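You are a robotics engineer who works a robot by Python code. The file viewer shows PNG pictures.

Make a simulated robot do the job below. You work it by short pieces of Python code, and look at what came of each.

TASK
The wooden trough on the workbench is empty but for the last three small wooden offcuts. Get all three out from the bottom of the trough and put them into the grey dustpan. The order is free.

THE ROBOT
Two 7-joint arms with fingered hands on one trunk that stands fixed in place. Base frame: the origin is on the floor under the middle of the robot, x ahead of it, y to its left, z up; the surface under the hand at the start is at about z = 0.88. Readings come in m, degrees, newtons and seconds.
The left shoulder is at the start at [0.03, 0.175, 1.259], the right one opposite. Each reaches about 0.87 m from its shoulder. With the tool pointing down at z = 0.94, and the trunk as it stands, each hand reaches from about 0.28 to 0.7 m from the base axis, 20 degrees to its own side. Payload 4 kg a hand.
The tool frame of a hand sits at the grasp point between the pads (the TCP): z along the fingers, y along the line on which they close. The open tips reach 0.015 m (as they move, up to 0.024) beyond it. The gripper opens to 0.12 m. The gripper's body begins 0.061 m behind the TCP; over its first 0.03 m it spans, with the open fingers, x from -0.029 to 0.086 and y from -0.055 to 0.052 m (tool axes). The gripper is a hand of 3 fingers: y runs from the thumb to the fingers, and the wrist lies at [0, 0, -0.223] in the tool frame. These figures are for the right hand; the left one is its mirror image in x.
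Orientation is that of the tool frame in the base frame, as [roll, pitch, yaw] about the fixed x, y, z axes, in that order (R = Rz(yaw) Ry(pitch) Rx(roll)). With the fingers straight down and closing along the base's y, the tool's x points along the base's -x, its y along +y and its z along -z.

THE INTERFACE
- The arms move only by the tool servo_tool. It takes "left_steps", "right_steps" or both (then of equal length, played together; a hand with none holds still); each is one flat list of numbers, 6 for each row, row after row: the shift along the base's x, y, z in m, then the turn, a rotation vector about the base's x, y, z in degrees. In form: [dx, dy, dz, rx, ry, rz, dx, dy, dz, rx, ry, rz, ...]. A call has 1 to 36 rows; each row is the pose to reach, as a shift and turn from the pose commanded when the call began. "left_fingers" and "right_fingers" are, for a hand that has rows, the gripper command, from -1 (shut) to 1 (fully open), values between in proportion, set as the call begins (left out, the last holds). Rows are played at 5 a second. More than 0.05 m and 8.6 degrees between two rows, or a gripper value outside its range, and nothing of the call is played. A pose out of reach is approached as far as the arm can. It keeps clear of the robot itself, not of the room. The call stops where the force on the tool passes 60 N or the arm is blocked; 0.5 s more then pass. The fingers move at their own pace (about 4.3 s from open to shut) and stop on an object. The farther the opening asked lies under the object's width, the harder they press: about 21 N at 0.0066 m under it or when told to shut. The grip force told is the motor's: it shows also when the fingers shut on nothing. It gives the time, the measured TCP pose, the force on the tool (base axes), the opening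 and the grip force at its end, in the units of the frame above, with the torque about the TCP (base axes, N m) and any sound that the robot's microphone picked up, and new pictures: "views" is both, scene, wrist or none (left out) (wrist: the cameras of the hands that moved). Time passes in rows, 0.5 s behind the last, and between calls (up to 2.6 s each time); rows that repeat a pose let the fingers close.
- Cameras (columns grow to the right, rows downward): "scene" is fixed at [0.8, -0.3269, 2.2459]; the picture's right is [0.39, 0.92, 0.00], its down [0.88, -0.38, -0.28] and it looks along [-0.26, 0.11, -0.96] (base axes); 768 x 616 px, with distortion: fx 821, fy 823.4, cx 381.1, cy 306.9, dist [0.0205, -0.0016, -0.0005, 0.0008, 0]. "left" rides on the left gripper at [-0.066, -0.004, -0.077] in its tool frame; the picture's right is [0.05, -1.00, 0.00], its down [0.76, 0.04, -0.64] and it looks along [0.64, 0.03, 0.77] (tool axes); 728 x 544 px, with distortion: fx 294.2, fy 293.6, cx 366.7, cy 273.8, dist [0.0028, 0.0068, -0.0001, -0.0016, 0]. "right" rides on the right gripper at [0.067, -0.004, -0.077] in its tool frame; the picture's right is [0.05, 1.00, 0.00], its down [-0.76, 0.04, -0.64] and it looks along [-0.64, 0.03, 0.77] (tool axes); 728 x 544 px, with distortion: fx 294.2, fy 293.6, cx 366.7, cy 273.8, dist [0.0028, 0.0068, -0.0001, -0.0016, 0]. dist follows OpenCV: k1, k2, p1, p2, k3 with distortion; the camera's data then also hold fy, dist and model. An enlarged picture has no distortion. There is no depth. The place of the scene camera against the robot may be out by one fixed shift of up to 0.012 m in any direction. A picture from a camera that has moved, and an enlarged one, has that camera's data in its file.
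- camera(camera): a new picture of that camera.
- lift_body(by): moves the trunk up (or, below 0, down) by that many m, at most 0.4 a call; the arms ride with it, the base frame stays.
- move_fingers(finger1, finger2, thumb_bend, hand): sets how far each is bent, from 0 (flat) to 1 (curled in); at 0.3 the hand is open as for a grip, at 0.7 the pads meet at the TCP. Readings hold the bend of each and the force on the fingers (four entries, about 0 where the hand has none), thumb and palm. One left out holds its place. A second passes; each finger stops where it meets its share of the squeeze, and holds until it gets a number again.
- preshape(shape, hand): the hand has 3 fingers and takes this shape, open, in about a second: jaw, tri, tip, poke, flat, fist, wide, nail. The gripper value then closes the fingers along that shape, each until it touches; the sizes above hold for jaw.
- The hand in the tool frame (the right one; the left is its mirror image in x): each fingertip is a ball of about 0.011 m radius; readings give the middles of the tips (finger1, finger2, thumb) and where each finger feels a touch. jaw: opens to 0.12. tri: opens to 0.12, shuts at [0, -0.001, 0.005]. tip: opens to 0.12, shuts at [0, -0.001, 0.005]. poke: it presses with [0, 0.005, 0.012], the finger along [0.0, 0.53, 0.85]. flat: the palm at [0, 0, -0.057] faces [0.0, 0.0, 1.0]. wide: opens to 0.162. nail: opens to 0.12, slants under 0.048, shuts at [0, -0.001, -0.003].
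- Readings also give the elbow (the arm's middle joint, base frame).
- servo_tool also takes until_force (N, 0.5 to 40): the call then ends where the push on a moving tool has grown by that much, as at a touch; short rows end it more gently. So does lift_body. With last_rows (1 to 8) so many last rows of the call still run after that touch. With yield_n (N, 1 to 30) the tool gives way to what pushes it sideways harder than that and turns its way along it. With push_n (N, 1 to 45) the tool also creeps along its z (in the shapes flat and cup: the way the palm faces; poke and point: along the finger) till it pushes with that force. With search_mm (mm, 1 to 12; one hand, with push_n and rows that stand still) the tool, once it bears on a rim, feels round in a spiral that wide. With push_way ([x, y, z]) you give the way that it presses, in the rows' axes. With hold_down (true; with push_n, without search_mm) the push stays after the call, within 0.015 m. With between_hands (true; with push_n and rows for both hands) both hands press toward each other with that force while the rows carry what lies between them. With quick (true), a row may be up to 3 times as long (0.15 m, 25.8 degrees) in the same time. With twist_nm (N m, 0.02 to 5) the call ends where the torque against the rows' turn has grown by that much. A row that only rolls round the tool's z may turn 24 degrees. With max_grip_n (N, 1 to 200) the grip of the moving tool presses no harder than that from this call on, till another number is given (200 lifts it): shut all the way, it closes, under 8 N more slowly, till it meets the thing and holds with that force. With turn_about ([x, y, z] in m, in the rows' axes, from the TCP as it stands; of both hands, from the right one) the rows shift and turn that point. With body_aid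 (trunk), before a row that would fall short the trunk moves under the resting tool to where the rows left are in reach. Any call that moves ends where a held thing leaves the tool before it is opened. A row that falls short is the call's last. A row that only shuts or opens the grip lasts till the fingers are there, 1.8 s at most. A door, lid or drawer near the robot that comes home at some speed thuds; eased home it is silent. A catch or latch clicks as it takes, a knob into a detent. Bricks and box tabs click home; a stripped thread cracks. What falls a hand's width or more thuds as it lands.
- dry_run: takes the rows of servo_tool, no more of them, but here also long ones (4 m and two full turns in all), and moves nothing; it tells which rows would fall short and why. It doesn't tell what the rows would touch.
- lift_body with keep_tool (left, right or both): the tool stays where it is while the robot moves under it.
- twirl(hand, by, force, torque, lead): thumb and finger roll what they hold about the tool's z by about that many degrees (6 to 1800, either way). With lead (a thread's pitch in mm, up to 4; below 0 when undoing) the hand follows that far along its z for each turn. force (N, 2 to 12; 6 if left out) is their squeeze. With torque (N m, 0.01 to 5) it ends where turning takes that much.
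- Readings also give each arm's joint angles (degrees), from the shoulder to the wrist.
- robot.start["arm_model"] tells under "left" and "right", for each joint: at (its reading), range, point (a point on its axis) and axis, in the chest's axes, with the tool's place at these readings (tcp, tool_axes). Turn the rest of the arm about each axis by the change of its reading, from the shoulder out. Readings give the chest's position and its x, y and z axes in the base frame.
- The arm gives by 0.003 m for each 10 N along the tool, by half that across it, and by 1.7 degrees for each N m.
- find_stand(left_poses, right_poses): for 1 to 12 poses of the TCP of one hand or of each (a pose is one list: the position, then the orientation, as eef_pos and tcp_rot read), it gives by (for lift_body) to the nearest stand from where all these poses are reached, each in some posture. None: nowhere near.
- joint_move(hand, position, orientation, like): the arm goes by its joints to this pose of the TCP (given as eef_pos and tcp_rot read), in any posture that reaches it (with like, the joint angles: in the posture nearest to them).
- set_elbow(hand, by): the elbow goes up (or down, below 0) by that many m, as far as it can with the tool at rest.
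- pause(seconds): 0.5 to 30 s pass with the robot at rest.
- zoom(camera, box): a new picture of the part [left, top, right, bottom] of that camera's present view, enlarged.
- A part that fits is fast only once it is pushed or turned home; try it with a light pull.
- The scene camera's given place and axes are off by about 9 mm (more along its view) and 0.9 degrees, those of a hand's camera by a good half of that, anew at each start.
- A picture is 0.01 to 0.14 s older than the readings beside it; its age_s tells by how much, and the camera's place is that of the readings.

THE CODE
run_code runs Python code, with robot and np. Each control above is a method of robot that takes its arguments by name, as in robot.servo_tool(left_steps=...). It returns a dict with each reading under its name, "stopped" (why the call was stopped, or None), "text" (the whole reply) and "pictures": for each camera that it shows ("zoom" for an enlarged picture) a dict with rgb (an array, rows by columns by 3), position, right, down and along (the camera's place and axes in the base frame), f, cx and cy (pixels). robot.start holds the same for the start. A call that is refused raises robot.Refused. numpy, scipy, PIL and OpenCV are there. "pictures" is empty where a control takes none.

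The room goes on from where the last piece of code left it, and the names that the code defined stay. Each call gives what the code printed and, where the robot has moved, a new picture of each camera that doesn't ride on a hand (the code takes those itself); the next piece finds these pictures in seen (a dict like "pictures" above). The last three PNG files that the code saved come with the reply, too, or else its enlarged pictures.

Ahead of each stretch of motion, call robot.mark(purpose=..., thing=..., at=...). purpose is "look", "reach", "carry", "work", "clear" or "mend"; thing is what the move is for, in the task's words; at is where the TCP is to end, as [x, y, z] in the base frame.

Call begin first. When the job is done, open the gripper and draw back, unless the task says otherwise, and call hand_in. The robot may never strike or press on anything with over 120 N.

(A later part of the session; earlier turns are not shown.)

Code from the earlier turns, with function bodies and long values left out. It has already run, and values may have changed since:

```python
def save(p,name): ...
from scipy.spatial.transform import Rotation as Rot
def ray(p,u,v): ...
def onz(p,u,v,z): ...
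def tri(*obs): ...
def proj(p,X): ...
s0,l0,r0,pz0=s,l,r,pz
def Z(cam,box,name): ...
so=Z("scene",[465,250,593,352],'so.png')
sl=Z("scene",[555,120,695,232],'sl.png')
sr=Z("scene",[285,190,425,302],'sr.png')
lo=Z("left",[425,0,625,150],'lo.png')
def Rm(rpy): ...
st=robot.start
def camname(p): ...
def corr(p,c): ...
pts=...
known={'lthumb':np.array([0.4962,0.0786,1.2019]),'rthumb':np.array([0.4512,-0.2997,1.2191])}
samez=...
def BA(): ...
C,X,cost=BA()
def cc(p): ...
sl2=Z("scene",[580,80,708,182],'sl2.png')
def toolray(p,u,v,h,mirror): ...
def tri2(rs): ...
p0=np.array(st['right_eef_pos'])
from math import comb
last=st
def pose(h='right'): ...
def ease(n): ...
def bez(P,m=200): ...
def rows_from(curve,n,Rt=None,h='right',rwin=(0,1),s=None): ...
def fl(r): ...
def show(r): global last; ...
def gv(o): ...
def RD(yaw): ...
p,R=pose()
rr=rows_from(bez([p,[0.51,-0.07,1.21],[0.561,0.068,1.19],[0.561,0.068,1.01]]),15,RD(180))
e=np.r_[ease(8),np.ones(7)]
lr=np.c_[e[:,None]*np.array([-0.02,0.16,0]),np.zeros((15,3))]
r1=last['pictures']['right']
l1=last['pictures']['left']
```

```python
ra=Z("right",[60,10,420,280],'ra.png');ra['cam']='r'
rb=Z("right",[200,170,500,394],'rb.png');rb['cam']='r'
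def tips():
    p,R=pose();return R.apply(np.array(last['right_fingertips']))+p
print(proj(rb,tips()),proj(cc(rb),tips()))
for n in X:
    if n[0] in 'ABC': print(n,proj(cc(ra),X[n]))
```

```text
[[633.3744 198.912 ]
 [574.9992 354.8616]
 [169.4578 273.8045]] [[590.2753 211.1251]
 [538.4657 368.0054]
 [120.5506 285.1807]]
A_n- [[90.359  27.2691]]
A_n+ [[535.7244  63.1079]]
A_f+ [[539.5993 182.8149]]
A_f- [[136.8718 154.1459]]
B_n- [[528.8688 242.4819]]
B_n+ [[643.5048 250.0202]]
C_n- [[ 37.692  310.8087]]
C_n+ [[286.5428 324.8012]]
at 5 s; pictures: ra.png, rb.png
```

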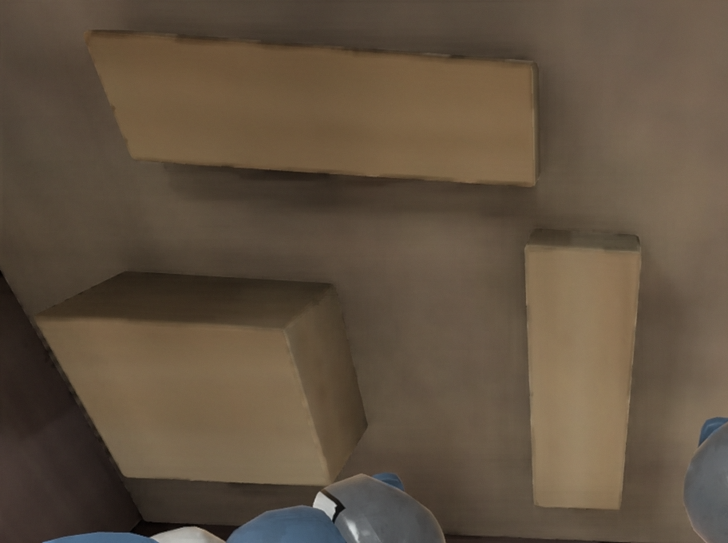

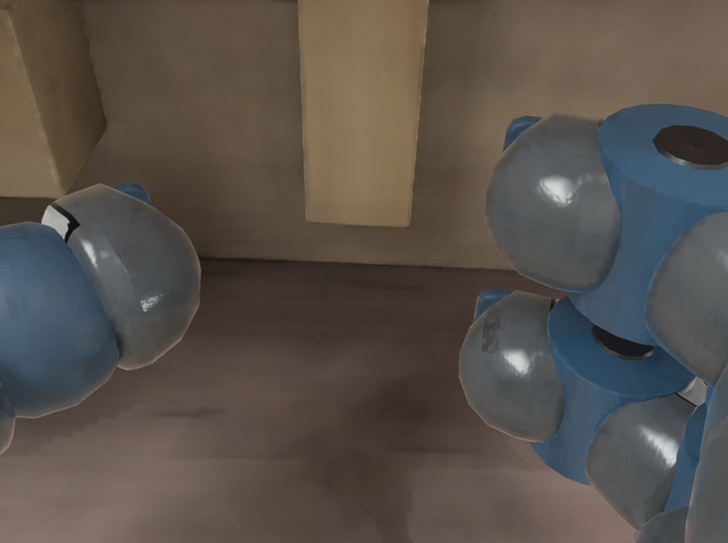

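```python
T=tips()
for n,uv,t in zip(('f1','f2','th'),((577,202),(535,366),(110,280)),T):
    for k in range(3): pts[n+str(k)]=[(rb,*uv)];known[n+str(k)]=t
pts['A_n-'].append((ra,87,35));pts['A_n+'].append((ra,535,65));pts['A_f+'].append((ra,536,187));pts['A_f-'].append((ra,133,159))
pts['B_n-'].append((ra,525,246));pts['B_n+'].append((ra,641,252));pts['C_n-'].append((ra,36,317));pts['C_n+'].append((ra,287,329))
pts['B_f+']=[(so,633,381),(ra,622,509)];pts['B_f-']=[(so,551,418),(ra,534,506)]
pts['C_f+']=[(so,376,420),(ra,331,485)];pts['C_f-']=[(so,210,492),(ra,124,477)]
pts['Cb_n+']=[(lo,335,137),(ra,333,283)];pts['Cb_n-']=[(so,135,388),(ra,125,271)]
samez[1]+=['B_f+','B_f-'];samez[2]+=['C_f+','C_f-'];samez.append(['Cb_n+','Cb_n-'])
C,X,cost=BA();print(cost)
for k in C: print(k,C[k][:3],np.degrees(C[k][3:]))
for n in X:
    if n[0] in 'ABCTD': print(n,X[n])
zf=X['Cb_n+'][2]
print('far corner',onz(cc(ra),141,521,zf),onz(cc(rb),400,265,zf),onz(cc(ra),368,425,zf))
```

```text
16.467942568993763
s [-0.0047 -0.0004 -0.0021] [-0.8612 -0.3913  0.1232]
l [-0.0012  0.0032 -0.0027] [-0.0939  0.0834  0.2308]
r [ 0.0068 -0.0007  0.0018] [ 0.2504 -0.0178 -0.104 ]
A_n- [ 0.497  -0.0209  0.946 ]
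A_n+ [0.4971 0.0586 0.9458]
A_f+ [0.5164 0.0587 0.9461]
A_f- [ 0.5162 -0.0214  0.9458]
B_n- [0.527  0.0565 0.9495]
B_n+ [0.5271 0.0809 0.949 ]
C_n- [ 0.5421 -0.041   0.9643]
C_n+ [0.542  0.0083 0.9639]
T_top_n [ 0.4026 -0.0722  1.0485]
T_top_f [ 0.62   -0.0724  1.0493]
T_bot_n [ 0.4001 -0.0838  0.8805]
T_bot_f [ 0.6352 -0.0841  0.8803]
D_hole [ 0.5174 -0.2371  0.9382]
D_back_n [ 0.389  -0.3426  0.9243]
D_back_f [ 0.6314 -0.3586  0.9241]
D_lip_f [ 0.6161 -0.5734  0.8804]
B_f+ [0.596  0.0812 0.949 ]
B_f- [0.5965 0.0561 0.949 ]
C_f+ [0.581  0.0082 0.9642]
C_f- [ 0.5814 -0.0413  0.9643]
Cb_n+ [0.5421 0.0075 0.9348]
Cb_n- [ 0.5418 -0.041   0.9352]
far corner [ 0.6207 -0.0722  0.9348] [0.6207 0.0798 0.9348] [0.581  0.008  0.9348]
at 5 s; pictures: none, as the robot has not moved
```

```python
p,R=pose()
rr=rows_from(bez([p,[0.5615,0.0697,0.98],[0.5615,0.0697,0.950]]),5,RD(180))
show(robot.servo_tool(right_steps=fl(rr)))
show(robot.servo_tool(right_steps=fl([[0,0,-0.002*i,0,0,0] for i in range(1,7)]),until_force=2.5,views="wrist"))
r2=last['pictures']['right'];save(r2,'r2.png')
```

```text
rows 5 max step 0.0182 0.09
stopped None t 6.5
right_eef_pos [0.5644, 0.0696, 0.9518]
right_tcp_rot [-179.9, -0.1, 179.6]
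right_ft_force [0.1, 0.2, 0.7]
right_wrist_torque [-0.02, 0.02, 0.01]
right_opening 0.0373
right_finger_force 0.1
right_shape nail
right_bend [0.63, 0.63, 0.5]
right_finger forces [0.0, 0.0, 0.1, 0.0, 0.0, 0.0]
right_fingertips [[0.0148, 0.0292, -0.004], [-0.0153, 0.0282, -0.0034], [0.0001, -0.0308, -0.0053]]
right_joint angles [-21.9, 74.5, -0.7, 65.6, -24.4, 49.4, -50.6]
right_elbow [0.3372, -0.0752, 1.3495]
stopped stopped in row 3 (right hand): the force on the tool changed by as much as was asked; the commanded pose now lies on the row's line, as far along as the tool got t 7.6
right_eef_pos [0.5639, 0.0704, 0.9497]
right_tcp_rot [-179.9, 0.0, 179.6]
right_ft_force [-0.6, -0.1, -0.4]
right_wrist_torque [0.03, 0.0, -0.03]
right_opening 0.0373
right_finger_force 0.0
right_shape nail
right_bend [0.63, 0.63, 0.5]
right_finger forces [0.0, 0.1, 0.0, 0.0, 0.1, 0.0]
right_fingertips [[0.0148, 0.0292, -0.004], [-0.0153, 0.0282, -0.0034], [0.0001, -0.0308, -0.0053]]
right_joint angles [-22.0, 74.6, -0.8, 65.6, -24.4, 49.2, -50.5]
right_elbow [0.3352, -0.0792, 1.3535]
at 8 s; pictures: scene, r2.png
```

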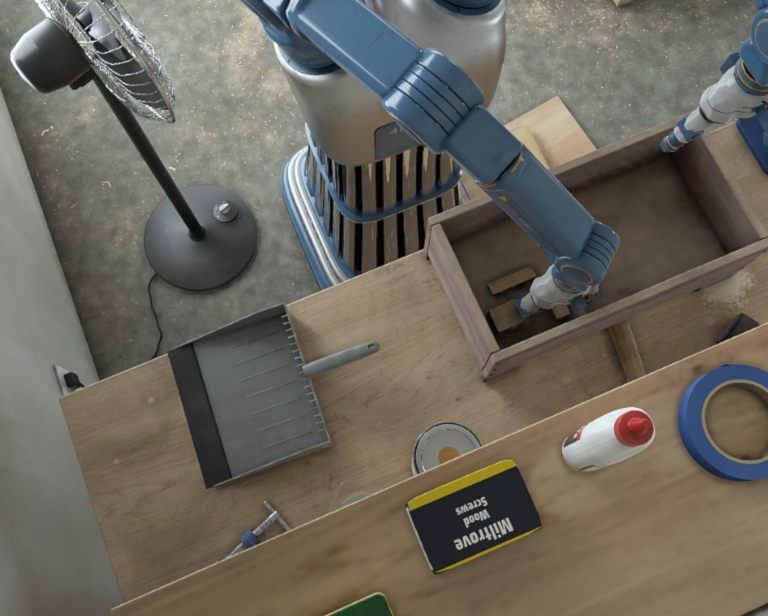

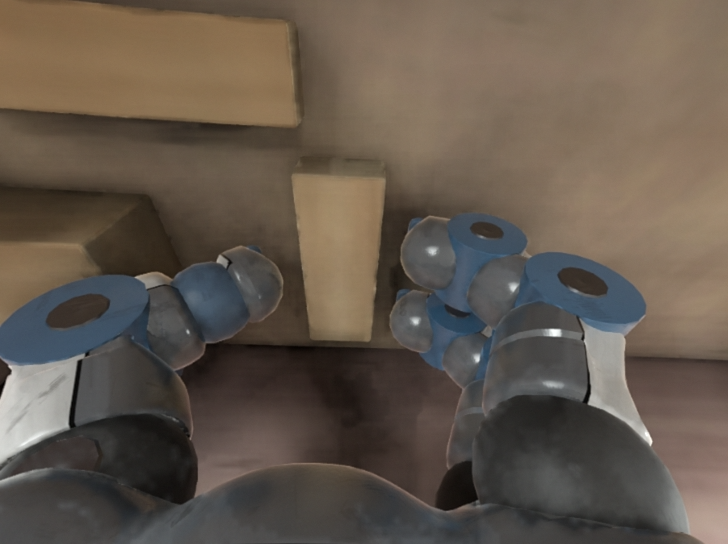

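```python
rc=Z("right",[120,100,480,370],'rc.png');rc['cam']='r'
for n in X:
    if n[0] in 'ABC': print(n,proj(cc(rc),X[n]))
print(last['text'])
```

```text
A_n- [[-487.0246 -195.9482]]
A_n+ [[ 324.9489 -143.7344]]
A_f+ [[346.6074  60.2599]]
A_f- [[-326.7774   22.2696]]
B_n- [[333.9725 153.6791]]
B_n+ [[520.4526 161.9883]]
C_n- [[-477.0533  282.1361]]
C_n+ [[-61.8301 296.1598]]
B_f+ [[496.5477 484.9972]]
B_f- [[374.8309 482.3053]]
C_f+ [[ 65.4077 489.4835]]
C_f- [[-240.0847  482.2209]]
Cb_n+ [[ 63.0566 194.9851]]
Cb_n- [[-249.0357  180.205 ]]
t: 7.6
left_eef_pos: [0.4725, 0.3104, 1.2043]
left_tcp_rot: [180.0, 0.0, -179.9]
left_ft_force: [-0.6, -0.9, 0.1]
left_wrist_torque: [0.01, -0.01, -0.02]
left_opening: 0.1201
left_finger_force: 0.0
left_shape: jaw
left_bend: [0.3, 0.3, 0.3]
left_finger forces: [0.0, 0.0, 0.0, 0.0, 0.0, 0.0]
left_fingertips: [[-0.0155, 0.0713, 0.0053], [0.0146, 0.0708, 0.0046], [0.0005, -0.0721, 0.0029]]
left_joint angles: [1.1, 17.7, -10.4, 97.7, -18.7, 61.6, 87.6]
left_elbow: [0.1632, 0.2877, 1.5441]
right_eef_pos: [0.5639, 0.0704, 0.9497]
right_tcp_rot: [-179.9, 0.0, 179.6]
right_ft_force: [-0.6, -0.1, -0.4]
right_wrist_torque: [0.03, 0.0, -0.03]
right_opening: 0.0373
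right_finger_force: 0.0
right_shape: nail
right_bend: [0.63, 0.63, 0.5]
right_finger forces: [0.0, 0.1, 0.0, 0.0, 0.1, 0.0]
right_fingertips: [[0.0148, 0.0292, -0.004], [-0.0153, 0.0282, -0.0034], [0.0001, -0.0308, -0.0053]]
right_joint angles: [-22.0, 74.6, -0.8, 65.6, -24.4, 49.2, -50.5]
right_elbow: [0.3352, -0.0792, 1.3535]
right joints allow a turn about the tool's z of: [260.0, -130.0]
trunk travel left (down, up): [-0.321, 0.219]
chest position: [0.0189, -0.0006, 1.262]
chest axes: [[0.9999, 0.0, -0.0147], [0.0, 1.0, 0.0006], [0.0147, -0.0006, 0.9999]]
stopped in row 3 (right hand): the force on the tool changed by as much as was asked; the commanded pose now lies on the row's line, as far along as the tool got
at 8 s; pictures: rc.png
```

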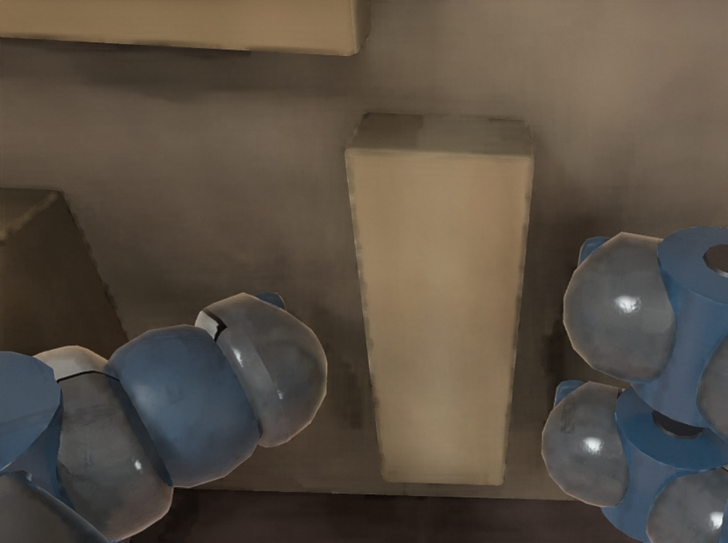

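```python
show(robot.servo_tool(right_steps=[0.0]*6*3,push_n=3))
if last['right_eef_pos'][2]>0.938:
    show(robot.servo_tool(right_steps=[0.0]*6*3,push_n=3,right_fingers=-1,max_grip_n=6,views="wrist"))
    r3=last['pictures']['right'];save(r3,'r3.png')
    print(last['text'][-500:])
```

```text
stopped None t 8.4
right_eef_pos [0.5634, 0.0703, 0.949]
right_tcp_rot [-179.8, 0.0, 179.6]
right_ft_force [0.7, 0.4, 0.9]
right_mean force [-0.01, 0.3, 0.91]
right_wrist_torque [-0.04, -0.01, 0.0]
right_opening 0.0373
right_finger_force 0.1
right_shape nail
right_bend [0.63, 0.63, 0.5]
right_finger forces [0.0, 0.0, 0.0, 0.0, 1.1, 0.1]
right_fingertips [[0.0148, 0.0292, -0.004], [-0.0153, 0.0282, -0.0034], [0.0001, -0.0308, -0.0053]]
right_touch [None, None, [-0.0005, -0.0641, -0.0171]]
right_joint angles [-22.0, 74.9, -0.9, 65.5, -24.5, 49.1, -50.4]
right_elbow [0.3388, -0.0801, 1.3506]
stopped None t 11.0
right_eef_pos [0.5635, 0.071, 0.9461]
right_tcp_rot [-179.9, 0.0, 179.6]
right_ft_force [0.8, 0.6, 4.4]
right_mean force [-0.25, 0.46, 3.2]
right_wrist_torque [0.01, -0.01, -0.01]
right_opening 0.0213
right_finger_force 6.2
right_shape nail
right_bend [0.74, 0.74, 0.57]
right_finger forces [2.8, 2.9, 0.0, 0.0, 6.1, 0.1]
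right_fingertips [[0.0159, 0.0206, -0.0028], [-0.0149, 0.0214, -0.0034], [0.0006, -0.0229, -0.0047]]
right_touch [[0.0151, 0.0123, -0.003], [-0.0149, 0.0122, -0.0025], [0.0001, -0.0126, -0.0038]]
right_joint angles [-21.8, 75.1, -0.8, 65.4, -24.5, 48.8, -50.4]
right_elbow [0.3374, -0.0781, 1.3495]
[-0.0149, 0.0214, -0.0034], [0.0006, -0.0229, -0.0047]]
right_touch: [[0.0151, 0.0123, -0.003], [-0.0149, 0.0122, -0.0025], [0.0001, -0.0126, -0.0038]]
right_joint angles: [-21.8, 75.1, -0.8, 65.4, -24.5, 48.8, -50.4]
right_elbow: [0.3374, -0.0781, 1.3495]
right joints allow a turn about the tool's z of: [260.0, -130.0]
trunk travel left (down, up): [-0.321, 0.219]
chest position: [0.0189, -0.0014, 1.2606]
chest axes: [[0.9999, 0.0001, -0.0141], [-0.0001, 1.0, 0.0007], [0.0141, -0.0007, 0.9999]]
at 11 s; pictures: scene, r3.png
```

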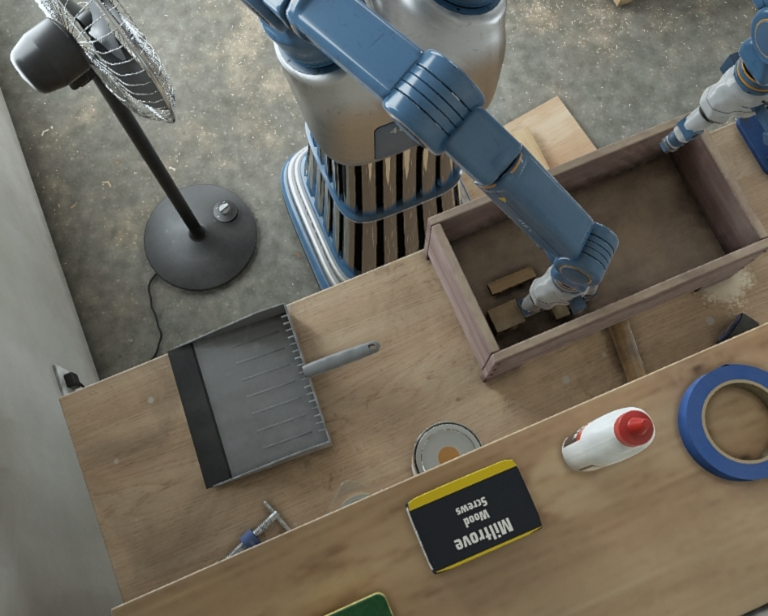

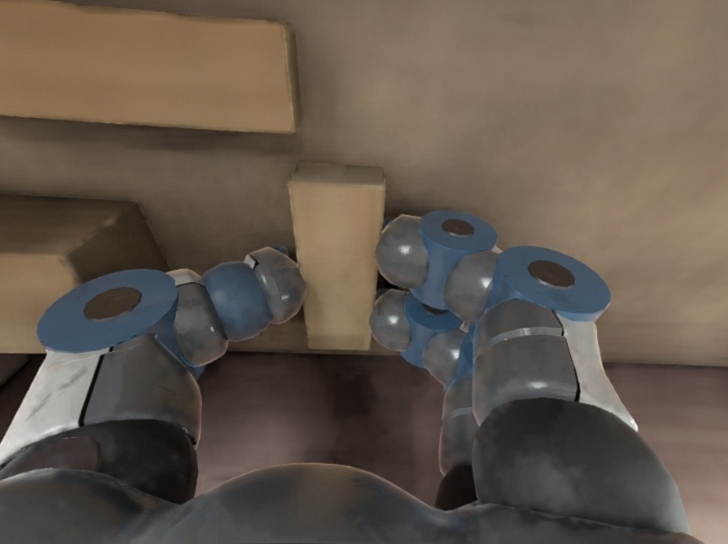

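```python
from scipy.interpolate import BSpline
def bsp(P,k=2,m=400):
    P=np.array(P,float);n=len(P);t=np.r_[np.zeros(k),np.linspace(0,1,n-k+1),np.ones(k)]
    return BSpline(t,P,k)(np.linspace(0,1,m))
def prof(curve,head,tail,vmax=0.044):
    L=np.linalg.norm(np.diff(curve,axis=0),axis=1).sum();rest=L-sum(head)-sum(tail);n=int(np.ceil(rest/vmax))
    return np.cumsum(list(head)+[rest/n]*n+list(tail))/L
p,R=pose()
cv=bsp([p,[p[0],p[1],1.0],[p[0],p[1],1.10],[0.566,-0.13,1.105],[0.568,-0.28,1.09],[0.57,-0.465,1.02],[0.57,-0.465,0.906]])
sp=prof(cv,[0.008,0.008,0.012,0.022,0.033],[0.034,0.025,0.015,0.006])
rr=rows_from(cv,len(sp),RD(178),s=sp,rwin=(0.2,0.85))
print((rr[:,:3]+p))
d=robot.dry_run(right_steps=fl(rr))['text'];print(d)
if d.startswith('every row'):
    robot.mark(purpose="carry",thing="first wooden offcut to the grey dustpan",at=[0.57,-0.465,0.894])
    show(robot.servo_tool(right_steps=fl(rr),views="wrist"))
    r4=last['pictures']['right'];save(r4,'r4.png')
```

```text
rows 23 max step 0.0431 0.14
[[ 0.5635  0.071   0.9541]
 [ 0.5635  0.071   0.9621]
 [ 0.5635  0.071   0.9741]
 [ 0.5635  0.071   0.9961]
 [ 0.5635  0.071   1.0291]
 [ 0.5636  0.0653  1.0712]
 [ 0.564   0.0301  1.0945]
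 [ 0.5645 -0.0124  1.1017]
 [ 0.5651 -0.0555  1.103 ]
 [ 0.5656 -0.0986  1.103 ]
 [ 0.5662 -0.1417  1.1019]
 [ 0.5667 -0.1848  1.0993]
 [ 0.5673 -0.2277  1.0947]
 [ 0.5678 -0.27    1.0866]
 [ 0.5683 -0.3117  1.0756]
 [ 0.5688 -0.3527  1.0622]
 [ 0.5692 -0.3926  1.0459]
 [ 0.5696 -0.4268  1.0199]
 [ 0.5698 -0.4504  0.9841]
 [ 0.57   -0.4606  0.9517]
 [ 0.57   -0.4642  0.927 ]
 [ 0.57   -0.4649  0.912 ]
 [ 0.57   -0.465   0.906 ]]
every row is in reach
right fingertips at the last pose, as now bent (base frame): [[0.555, -0.445, 0.907], [0.585, -0.446, 0.908], [0.569, -0.489, 0.91]]
stopped None t 16.3
right_eef_pos [0.5693, -0.4671, 0.9043]
right_tcp_rot [180.0, 0.1, 178.2]
right_ft_force [-0.1, -0.9, -0.6]
right_wrist_torque [-0.02, -0.01, 0.0]
right_opening 0.0211
right_finger_force 6.3
right_shape nail
right_bend [0.74, 0.74, 0.57]
right_finger forces [2.7, 2.7, 0.1, 0.1, 5.2, 0.1]
right_fingertips [[0.0159, 0.0206, -0.0028], [-0.0149, 0.0214, -0.0034], [0.0006, -0.0229, -0.0047]]
right_touch [[0.0147, 0.0118, -0.0032], [-0.0147, 0.0121, -0.0025], [-0.0002, -0.0127, -0.003]]
right_joint angles [31.7, 68.2, 1.4, 49.0, -22.4, 53.4, -107.7]
right_elbow [0.3059, -0.3624, 1.2844]
at 16 s; pictures: scene, r4.png
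```

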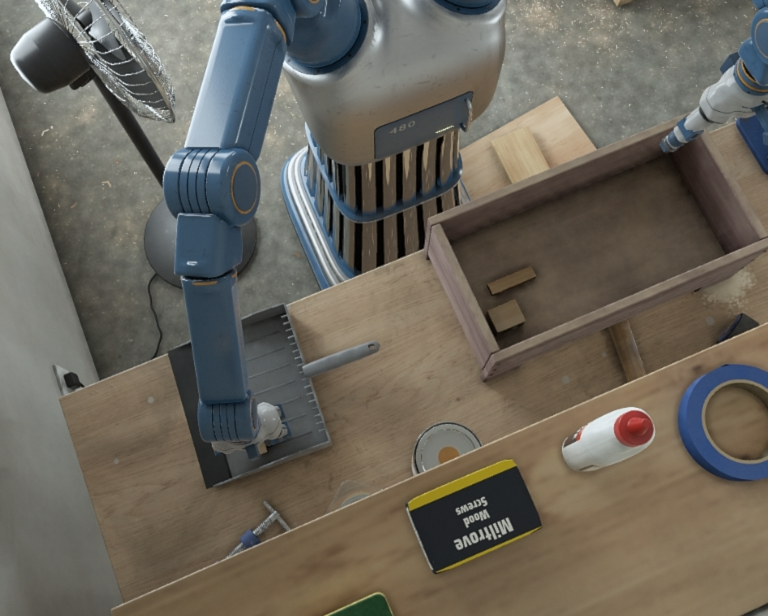

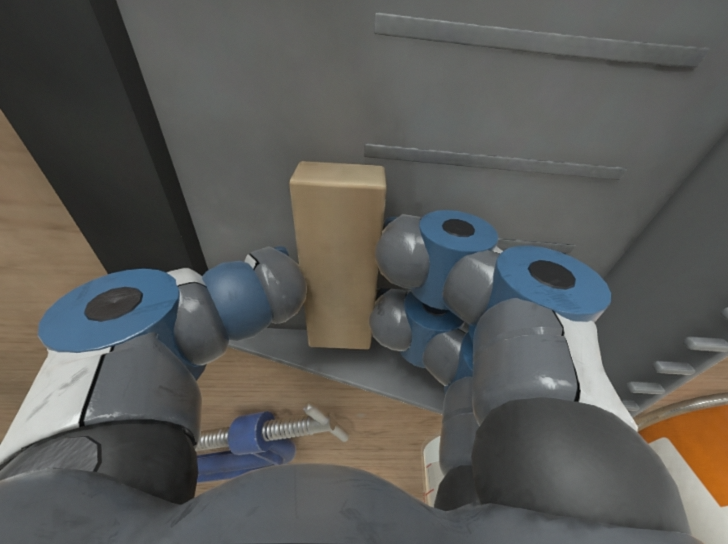

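```python
show(robot.servo_tool(right_steps=fl([[0,0,-0.003*i,0,0,0] for i in range(1,8)]),until_force=2.5,views="wrist"))
r5=last['pictures']['right'];save(r5,'r5.png')
so2=Z("scene",[465,250,593,352],'so2.png');so2['cam']='s'
def ontoolx(p,u,v,x,P,R):
    o,d=ray(cc(p),u,v);o=R.inv().apply(o-P);d=R.inv().apply(d);return o+d*(x-o[0])/d[0]
P1,R1=np.array([0.5577, 0.0693, 1.0088]),Rot.from_euler('xyz',[179.9,-0.2,-179.8],degrees=True)
P0,R0=np.array(st['right_eef_pos']),Rot.from_euler('xyz',st['right_tcp_rot'],degrees=True)
print('jaw open',ontoolx(r0,606,291,0.029,P0,R0),ontoolx(r0,586,236,0.027,P0,R0),ontoolx(r0,85,309,0.016,P0,R0))
print('nail .037',ontoolx(r1,582,281,0.029,P1,R1),ontoolx(r1,486,230,0.027,P1,R1),ontoolx(r1,78,311,0.016,P1,R1),'outer',ontoolx(r1,647,310,0.029,P1,R1))
```

```text
stopped stopped in row 5 (right hand): the force on the tool changed by as much as was asked; the commanded pose now lies on the row's line, as far along as the tool got t 17.8
right_eef_pos [0.5691, -0.4654, 0.8951]
right_tcp_rot [-179.9, 0.1, 178.2]
right_ft_force [-0.2, 0.4, 0.2]
right_wrist_torque [-0.02, 0.01, -0.02]
right_opening 0.0213
right_finger_force 6.3
right_shape nail
right_bend [0.74, 0.74, 0.57]
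right_finger forces [3.0, 2.8, 0.0, 0.0, 5.8, 0.0]
right_fingertips [[0.0159, 0.0206, -0.0028], [-0.0149, 0.0214, -0.0034], [-0.0002, -0.0219, -0.005]]
right_touch [[0.0145, 0.012, -0.0032], [-0.0144, 0.0108, -0.003], [0.0, -0.0131, -0.0043]]
right_joint angles [31.9, 69.3, 1.3, 48.4, -22.5, 52.9, -107.8]
right_elbow [0.3054, -0.3658, 1.2782]
jaw open [ 0.029   0.054  -0.0338] [ 0.027  0.065 -0.01 ] [ 0.016  -0.0522 -0.0319]
nail .037 [ 0.029   0.0496 -0.0306] [ 0.027   0.0375 -0.0088] [ 0.016  -0.0544 -0.0319] outer [ 0.029   0.0573 -0.0381]
at 18 s; pictures: scene, r5.png, so2.png
```

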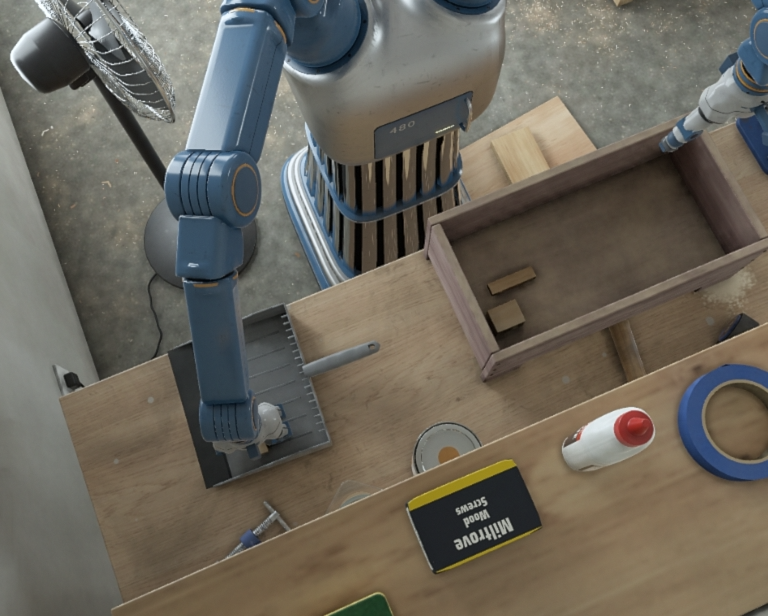

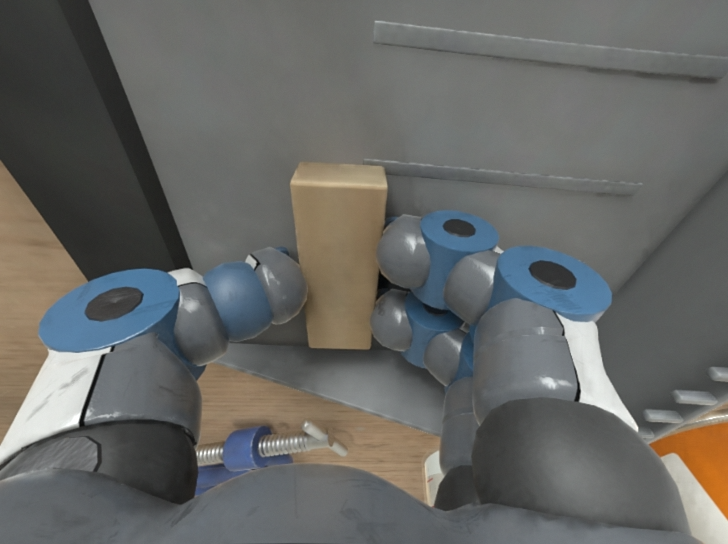

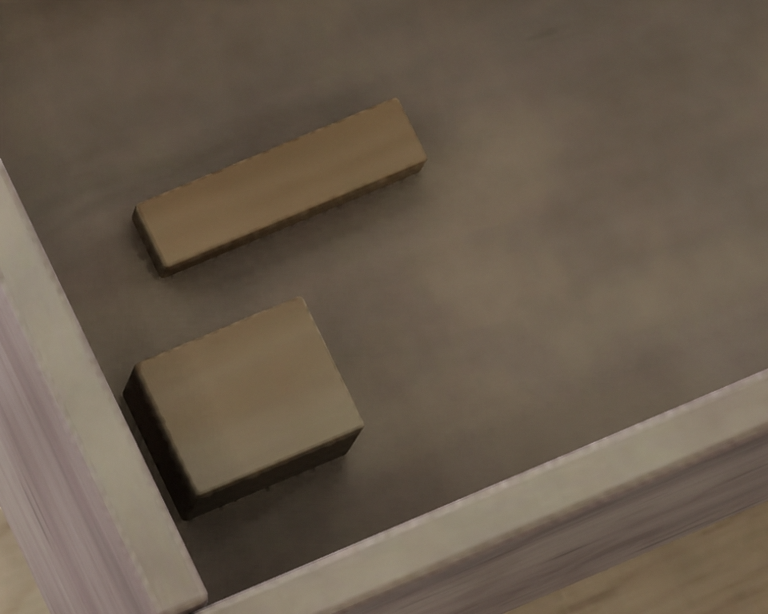

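```python
Cc=np.array([onz(cc(so2),u,v,0.9642) for u,v in [(137,365),(303,296),(364,425),(198,496)]]);print(Cc,Cc.mean(0))
for uv in [(690,405),(697,478),(636,503)]:
    o,d=toolray(sl,*uv,'left',True);print(uv,[(o+d*(z-o[2])/d[2]) for z in (-0.07,-0.1)])
def pathA():
    p,R=pose()
    cv=bsp([p,[p[0],p[1],1.02],[0.55,-0.28,1.09],[0.525,-0.13,1.105],[0.5057,0.031,1.10],[0.5057,0.031,1.03],[0.5057,0.031,0.99]])
    sp=prof(cv,[0.008,0.018,0.032],[0.034,0.025,0.015,0.006])
    return rows_from(cv,len(sp),RD(270),s=sp,rwin=(0.12,0.85)),p
rr,p=pathA();print(rr[:,:3]+p)
d=robot.dry_run(right_steps=fl(rr))['text'];print(d)
if d.startswith('every row'):
    robot.mark(purpose="clear",thing="first wooden offcut in the grey dustpan",at=[float(v) for v in p])
    show(robot.servo_tool(right_steps=[0.0]*6,right_fingers=gv(0.032)))
    rr,p=pathA()
    robot.mark(purpose="reach",thing="second wooden offcut in the trough",at=[0.5057,0.031,0.946])
    show(robot.servo_tool(right_steps=fl(rr),views="wrist"))
    r6=last['pictures']['right'];save(r6,'r6.png')
```

```text
[[ 0.5419 -0.0442  0.9642]
 [ 0.5421  0.0052  0.9642]
 [ 0.581   0.0046  0.9642]
 [ 0.5812 -0.0446  0.9642]] [ 0.5615 -0.0197  0.9642]
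(690, 405) [array([ 0.0648,  0.0253, -0.07  ]), array([ 0.0721,  0.0097, -0.1   ])]
(697, 478) [array([ 0.0814,  0.018 , -0.07  ]), array([ 0.0882,  0.0026, -0.1   ])]
(636, 503) [array([ 0.0813,  0.0022, -0.07  ]), array([ 0.088 , -0.0127, -0.1   ])]
rows 20 max step 0.0435 7.78
[[ 0.5691 -0.4653  0.9031]
 [ 0.569  -0.4643  0.9211]
 [ 0.5685 -0.4594  0.9527]
 [ 0.567  -0.4445  0.9934]
 [ 0.5642 -0.4182  1.0276]
 [ 0.5605 -0.382   1.0512]
 [ 0.5562 -0.3414  1.0662]
 [ 0.5513 -0.3001  1.079 ]
 [ 0.5457 -0.2582  1.0892]
 [ 0.5393 -0.2157  1.0963]
 [ 0.5323 -0.173   1.1002]
 [ 0.5259 -0.13    1.1025]
 [ 0.52   -0.0869  1.1031]
 [ 0.5147 -0.0437  1.1023]
 [ 0.5095 -0.001   1.0962]
 [ 0.5058  0.0306  1.07  ]
 [ 0.5057  0.031   1.036 ]
 [ 0.5057  0.031   1.011 ]
 [ 0.5057  0.031   0.996 ]
 [ 0.5057  0.031   0.99  ]]
every row is in reach
right fingertips at the last pose, as now bent (base frame): [[0.485, 0.015, 0.994], [0.485, 0.045, 0.994], [0.528, 0.03, 0.996]]
stopped None t 19.0
right_eef_pos [0.5694, -0.4657, 0.8947]
right_tcp_rot [179.9, 0.1, 178.3]
right_ft_force [-0.3, 0.6, -1.1]
right_mean force [0.03, -0.06, 0.39]
right_wrist_torque [0.01, -0.01, 0.0]
right_opening 0.0313
right_finger_force 0.2
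right_shape nail
right_bend [0.64, 0.65, 0.53]
right_finger forces [0.1, 0.0, 0.0, 0.1, 0.1, 0.0]
right_fingertips [[0.015, 0.0275, -0.003], [-0.0154, 0.0259, -0.0027], [-0.0001, -0.0283, -0.0045]]
right_joint angles [31.9, 69.3, 1.3, 48.4, -22.4, 52.9, -107.8]
right_elbow [0.3054, -0.3658, 1.2782]
rows 20 max step 0.0436 7.77
stopped None t 23.4
right_eef_pos [0.5089, 0.0298, 0.9908]
right_tcp_rot [180.0, 0.1, -90.0]
right_ft_force [0.9, 0.6, 0.2]
right_wrist_torque [-0.03, 0.0, -0.01]
right_opening 0.0315
right_finger_force 0.0
right_shape nail
right_bend [0.64, 0.64, 0.53]
right_finger forces [0.0, 0.0, 0.0, 0.0, 0.0, 0.0]
right_fingertips [[0.015, 0.0275, -0.003], [-0.0146, 0.0269, -0.0031], [-0.0001, -0.0283, -0.0045]]
right_joint angles [-10.5, 61.1, 15.7, 89.2, -47.0, 47.9, -123.6]
right_elbow [0.3332, -0.1569, 1.4094]
at 23 s; pictures: scene, r6.png
```

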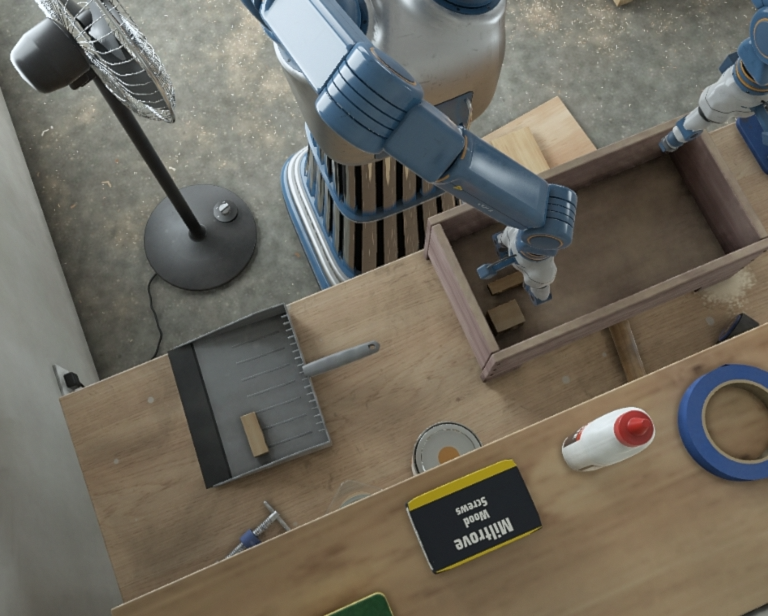

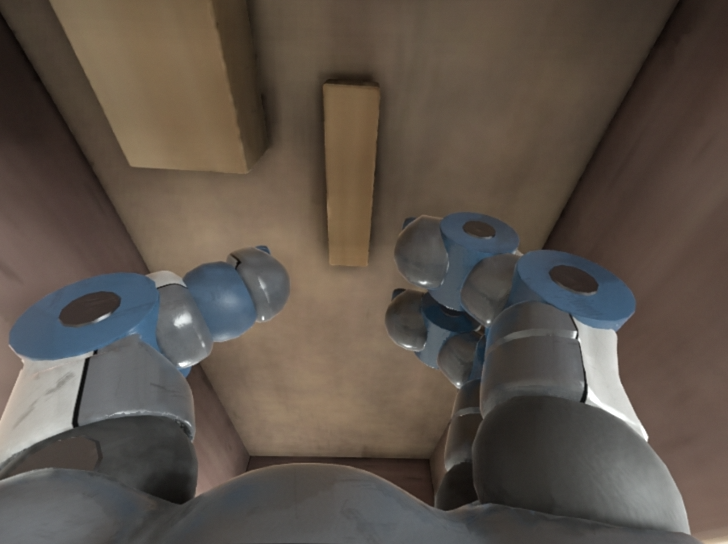

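```python
re=Z("right",[110,40,450,295],'re.png');re['cam']='r'
print(r6['position'],re['position'],r6['age_s'])
for z in (0.946,0.948):
    A6=np.array([onz(cc(r6),u,v,z) for u,v in [(323,84),(379,86),(368,266),(330,265)]]);print(A6,A6.mean(0))
    print([onz(cc(r6),u,v,z+0.018) for u,v in [(129,166),(248,173)]])
c=robot.camera(camera="right");print(c.keys());print(c['text'])
```

```text
[ 0.5109 -0.0357  1.0687] [ 0.5109 -0.0357  1.0687] 0.037
[[ 0.5188 -0.0197  0.946 ]
 [ 0.4994 -0.0202  0.946 ]
 [ 0.4987  0.06    0.946 ]
 [ 0.5186  0.0604  0.946 ]] [0.5089 0.0201 0.946 ]
[array([0.5848, 0.0062, 0.964 ]), array([0.5442, 0.0062, 0.964 ])]
[[ 0.5186 -0.0199  0.948 ]
 [ 0.4994 -0.0204  0.948 ]
 [ 0.4988  0.0584  0.948 ]
 [ 0.5183  0.0588  0.948 ]] [0.5088 0.0192 0.948 ]
[array([0.5832, 0.0054, 0.966 ]), array([0.5435, 0.0054, 0.966 ])]
dict_keys(['stopped', 'text', 'taken', 'pictures'])
taken
at 23 s; pictures: re.png
```

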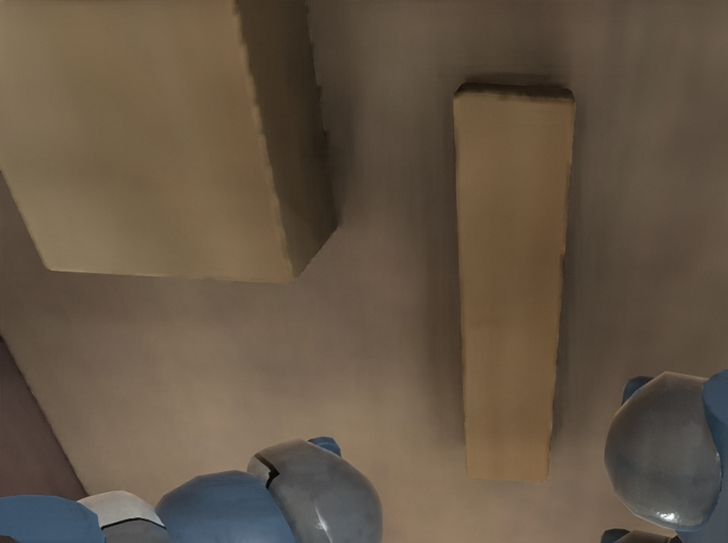

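```python
p,R=pose()
rr=rows_from(bez([p,[p[0]-0.0005,0.031,0.97],[p[0]-0.0005,0.031,0.9485]]),4)
show(robot.servo_tool(right_steps=fl(rr)))
show(robot.servo_tool(right_steps=[0.0]*6*3,push_n=3))
if last['right_eef_pos'][2]<0.9475 and last['right_mean force'][2]>0.8:
    show(robot.servo_tool(right_steps=[0.0]*6*1,push_n=3,right_fingers=-1,max_grip_n=6,views="wrist"))
    r7=last['pictures']['right']
else:
    r7=robot.camera(camera="right")['pictures']['right'];r7['cam']='r'
save(r7,'r7.png')
```

```text
rows 4 max step 0.015 0.0
stopped None t 24.6
right_eef_pos [0.5057, 0.0307, 0.9501]
right_tcp_rot [180.0, 0.1, -90.0]
right_ft_force [-0.4, -0.5, -0.7]
right_wrist_torque [0.03, 0.0, 0.03]
right_opening 0.0315
right_finger_force 0.0
right_shape nail
right_bend [0.64, 0.64, 0.53]
right_finger forces [0.0, 0.1, 0.0, 0.0, 0.0, 0.0]
right_fingertips [[0.015, 0.0275, -0.003], [-0.0146, 0.0269, -0.0031], [-0.0001, -0.0283, -0.0045]]
right_joint angles [-10.5, 65.9, 13.4, 88.0, -49.1, 43.9, -122.1]
right_elbow [0.3395, -0.1508, 1.3834]
stopped None t 25.5
right_eef_pos [0.5059, 0.0324, 0.9458]
right_tcp_rot [179.9, 0.1, -90.0]
right_ft_force [0.9, -0.7, -0.8]
right_mean force [0.32, 0.0, -0.19]
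right_wrist_torque [0.0, 0.0, -0.01]
right_opening 0.0315
right_finger_force 0.1
right_shape nail
right_bend [0.64, 0.64, 0.53]
right_finger forces [0.0, 0.0, 0.0, 0.0, 0.0, 0.0]
right_fingertips [[0.015, 0.0275, -0.003], [-0.0146, 0.0269, -0.0031], [-0.0001, -0.0283, -0.0045]]
right_joint angles [-10.5, 66.4, 13.3, 87.7, -49.3, 43.7, -122.0]
right_elbow [0.343, -0.1452, 1.3769]
at 26 s; pictures: scene, r7.png
```

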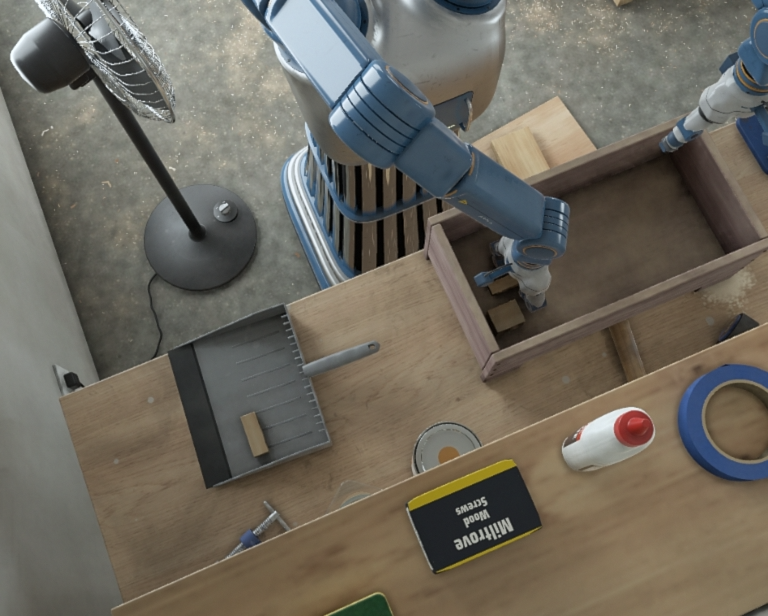

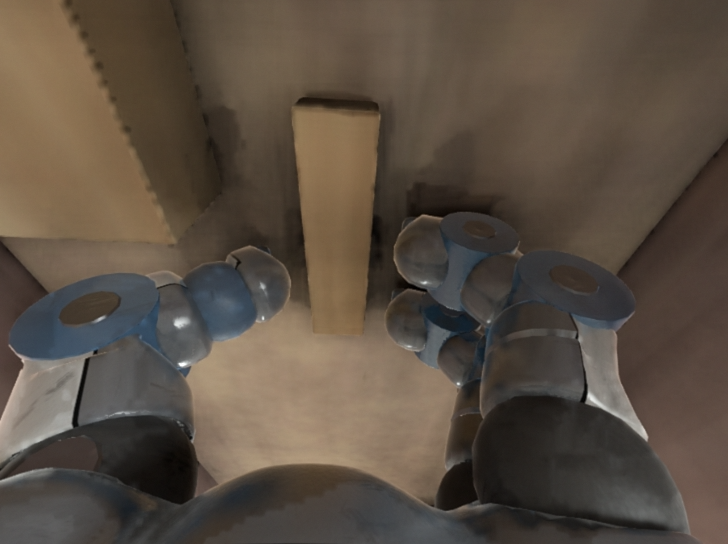

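```python
show(robot.servo_tool(right_steps=[0.0]*6*3,push_n=3))
if last['right_mean force'][2]>0.8 or last['right_ft_force'][2]>2:
    show(robot.servo_tool(right_steps=[0.0]*6*1,push_n=3,right_fingers=-1,max_grip_n=5,views="wrist"))
    r7=last['pictures']['right'];save(r7,'r7.png')
```

```text
stopped None t 26.3
right_eef_pos [0.506, 0.0317, 0.9432]
right_tcp_rot [-179.9, 0.1, -90.0]
right_ft_force [0.8, -0.6, 3.3]
right_mean force [-0.01, -0.45, 0.97]
right_wrist_torque [-0.02, -0.07, 0.0]
right_opening 0.032
right_finger_force 0.0
right_shape nail
right_bend [0.64, 0.64, 0.53]
right_finger forces [0.0, 0.0, 0.0, 0.1, 3.3, 0.0]
right_fingertips [[0.015, 0.0275, -0.003], [-0.0146, 0.0269, -0.0031], [-0.0001, -0.0283, -0.0045]]
right_touch [None, None, [0.0026, -0.0254, 0.0087]]
right_joint angles [-10.5, 66.6, 13.1, 87.6, -49.4, 43.4, -121.9]
right_elbow [0.3424, -0.147, 1.3764]
stopped None t 27.7
right_eef_pos [0.5057, 0.0316, 0.9431]
right_tcp_rot [180.0, 0.1, -90.0]
right_ft_force [1.1, 0.9, 1.8]
right_wrist_torque [0.0, -0.03, 0.03]
right_opening 0.0153
right_finger_force 5.4
right_shape nail
right_bend [0.75, 0.75, 0.59]
right_finger forces [2.8, 2.6, 0.0, 0.1, 6.7, 0.1]
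right_fingertips [[0.0143, 0.0189, -0.0028], [-0.0151, 0.019, -0.0031], [0.0, -0.0198, -0.0045]]
right_touch [[0.0143, 0.009, -0.0026], [-0.0144, 0.009, -0.0028], [0.0007, -0.0115, -0.0012]]
right_joint angles [-10.5, 66.5, 13.2, 87.7, -49.4, 43.4, -121.9]
right_elbow [0.3424, -0.147, 1.3764]
at 28 s; pictures: scene, r7.png
```

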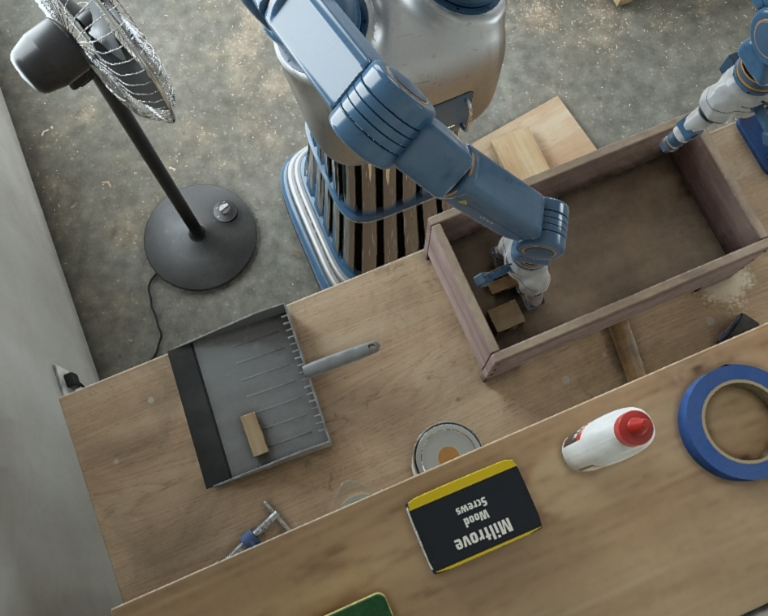

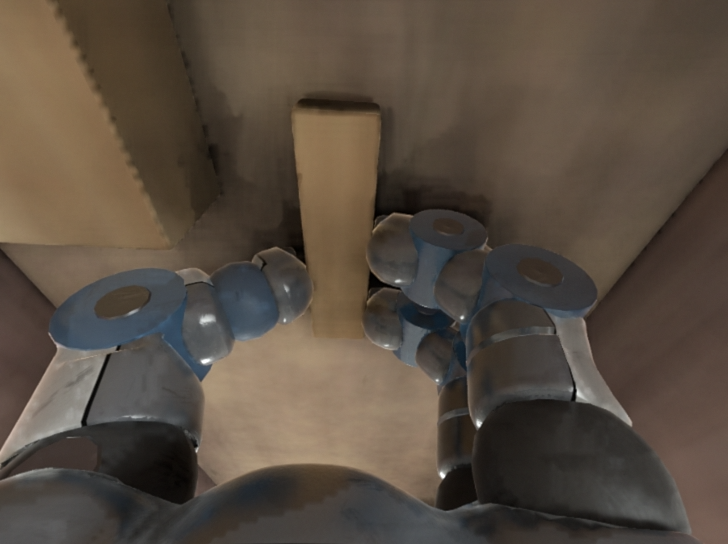

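```python
p,R=pose()
cv=bsp([p,[p[0],p[1],1.0],[p[0],p[1],1.105],[0.495,-0.14,1.105],[0.48,-0.28,1.09],[0.465,-0.465,1.02],[0.465,-0.465,0.901]])
sp=prof(cv,[0.008,0.008,0.012,0.022,0.033],[0.034,0.025,0.015,0.006])
rr=rows_from(cv,len(sp),RD(178),s=sp,rwin=(0.17,0.9))
d=robot.dry_run(right_steps=fl(rr))['text'];print(d)
if d.startswith('every row'):
    robot.mark(purpose="carry",thing="second wooden offcut to the grey dustpan",at=[0.465,-0.465,0.892])
    show(robot.servo_tool(right_steps=fl(rr),views="wrist"))
    if last['stopped'] is None and last['right_opening']>0.012:
        show(robot.servo_tool(right_steps=fl([[0,0,-0.003*i,0,0,0] for i in range(1,7)]),until_force=2.5,views="wrist"))
    r8=last['pictures']['right'];save(r8,'r8.png')
```

```text
rows 23 max step 0.0413 7.02
every row is in reach
right fingertips at the last pose, as now bent (base frame): [[0.451, -0.446, 0.904], [0.481, -0.447, 0.904], [0.465, -0.485, 0.906]]
stopped None t 32.8
right_eef_pos [0.4658, -0.4665, 0.9019]
right_tcp_rot [-179.5, 0.0, 177.7]
right_ft_force [-0.4, -0.3, -0.1]
right_wrist_torque [-0.02, -0.03, 0.0]
right_opening 0.0149
right_finger_force 5.2
right_shape nail
right_bend [0.75, 0.75, 0.59]
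right_finger forces [2.7, 2.7, 0.1, 0.1, 5.3, 0.0]
right_fingertips [[0.0149, 0.0179, -0.0023], [-0.0151, 0.0187, -0.0022], [0.0, -0.0198, -0.0045]]
right_touch [[0.0154, 0.0091, -0.0019], [-0.0149, 0.0094, -0.0026], [-0.0006, -0.0108, -0.003]]
right_joint angles [35.4, 52.8, -2.3, 83.2, -26.1, 33.6, -104.0]
right_elbow [0.2631, -0.3922, 1.3668]
stopped stopped in row 5 (right hand): the force on the tool changed by as much as was asked; the commanded pose now lies on the row's line, as far along as the tool got t 34.2
right_eef_pos [0.4663, -0.4655, 0.8937]
right_tcp_rot [-180.0, 0.1, 177.9]
right_ft_force [0.0, -0.3, 1.8]
right_wrist_torque [-0.05, -0.03, -0.03]
right_opening 0.0149
right_finger_force 5.2
right_shape nail
right_bend [0.75, 0.75, 0.59]
right_finger forces [3.1, 2.9, 0.0, 0.0, 7.1, 0.0]
right_fingertips [[0.0149, 0.0179, -0.0023], [-0.0151, 0.0187, -0.0022], [0.0, -0.0198, -0.0045]]
right_touch [[0.0148, 0.0087, -0.003], [-0.015, 0.0095, -0.0036], [0.0005, -0.012, -0.001]]
right_joint angles [36.0, 54.3, -1.8, 81.8, -25.9, 33.6, -104.4]
right_elbow [0.2647, -0.392, 1.3553]
at 34 s; pictures: scene, r8.png
```

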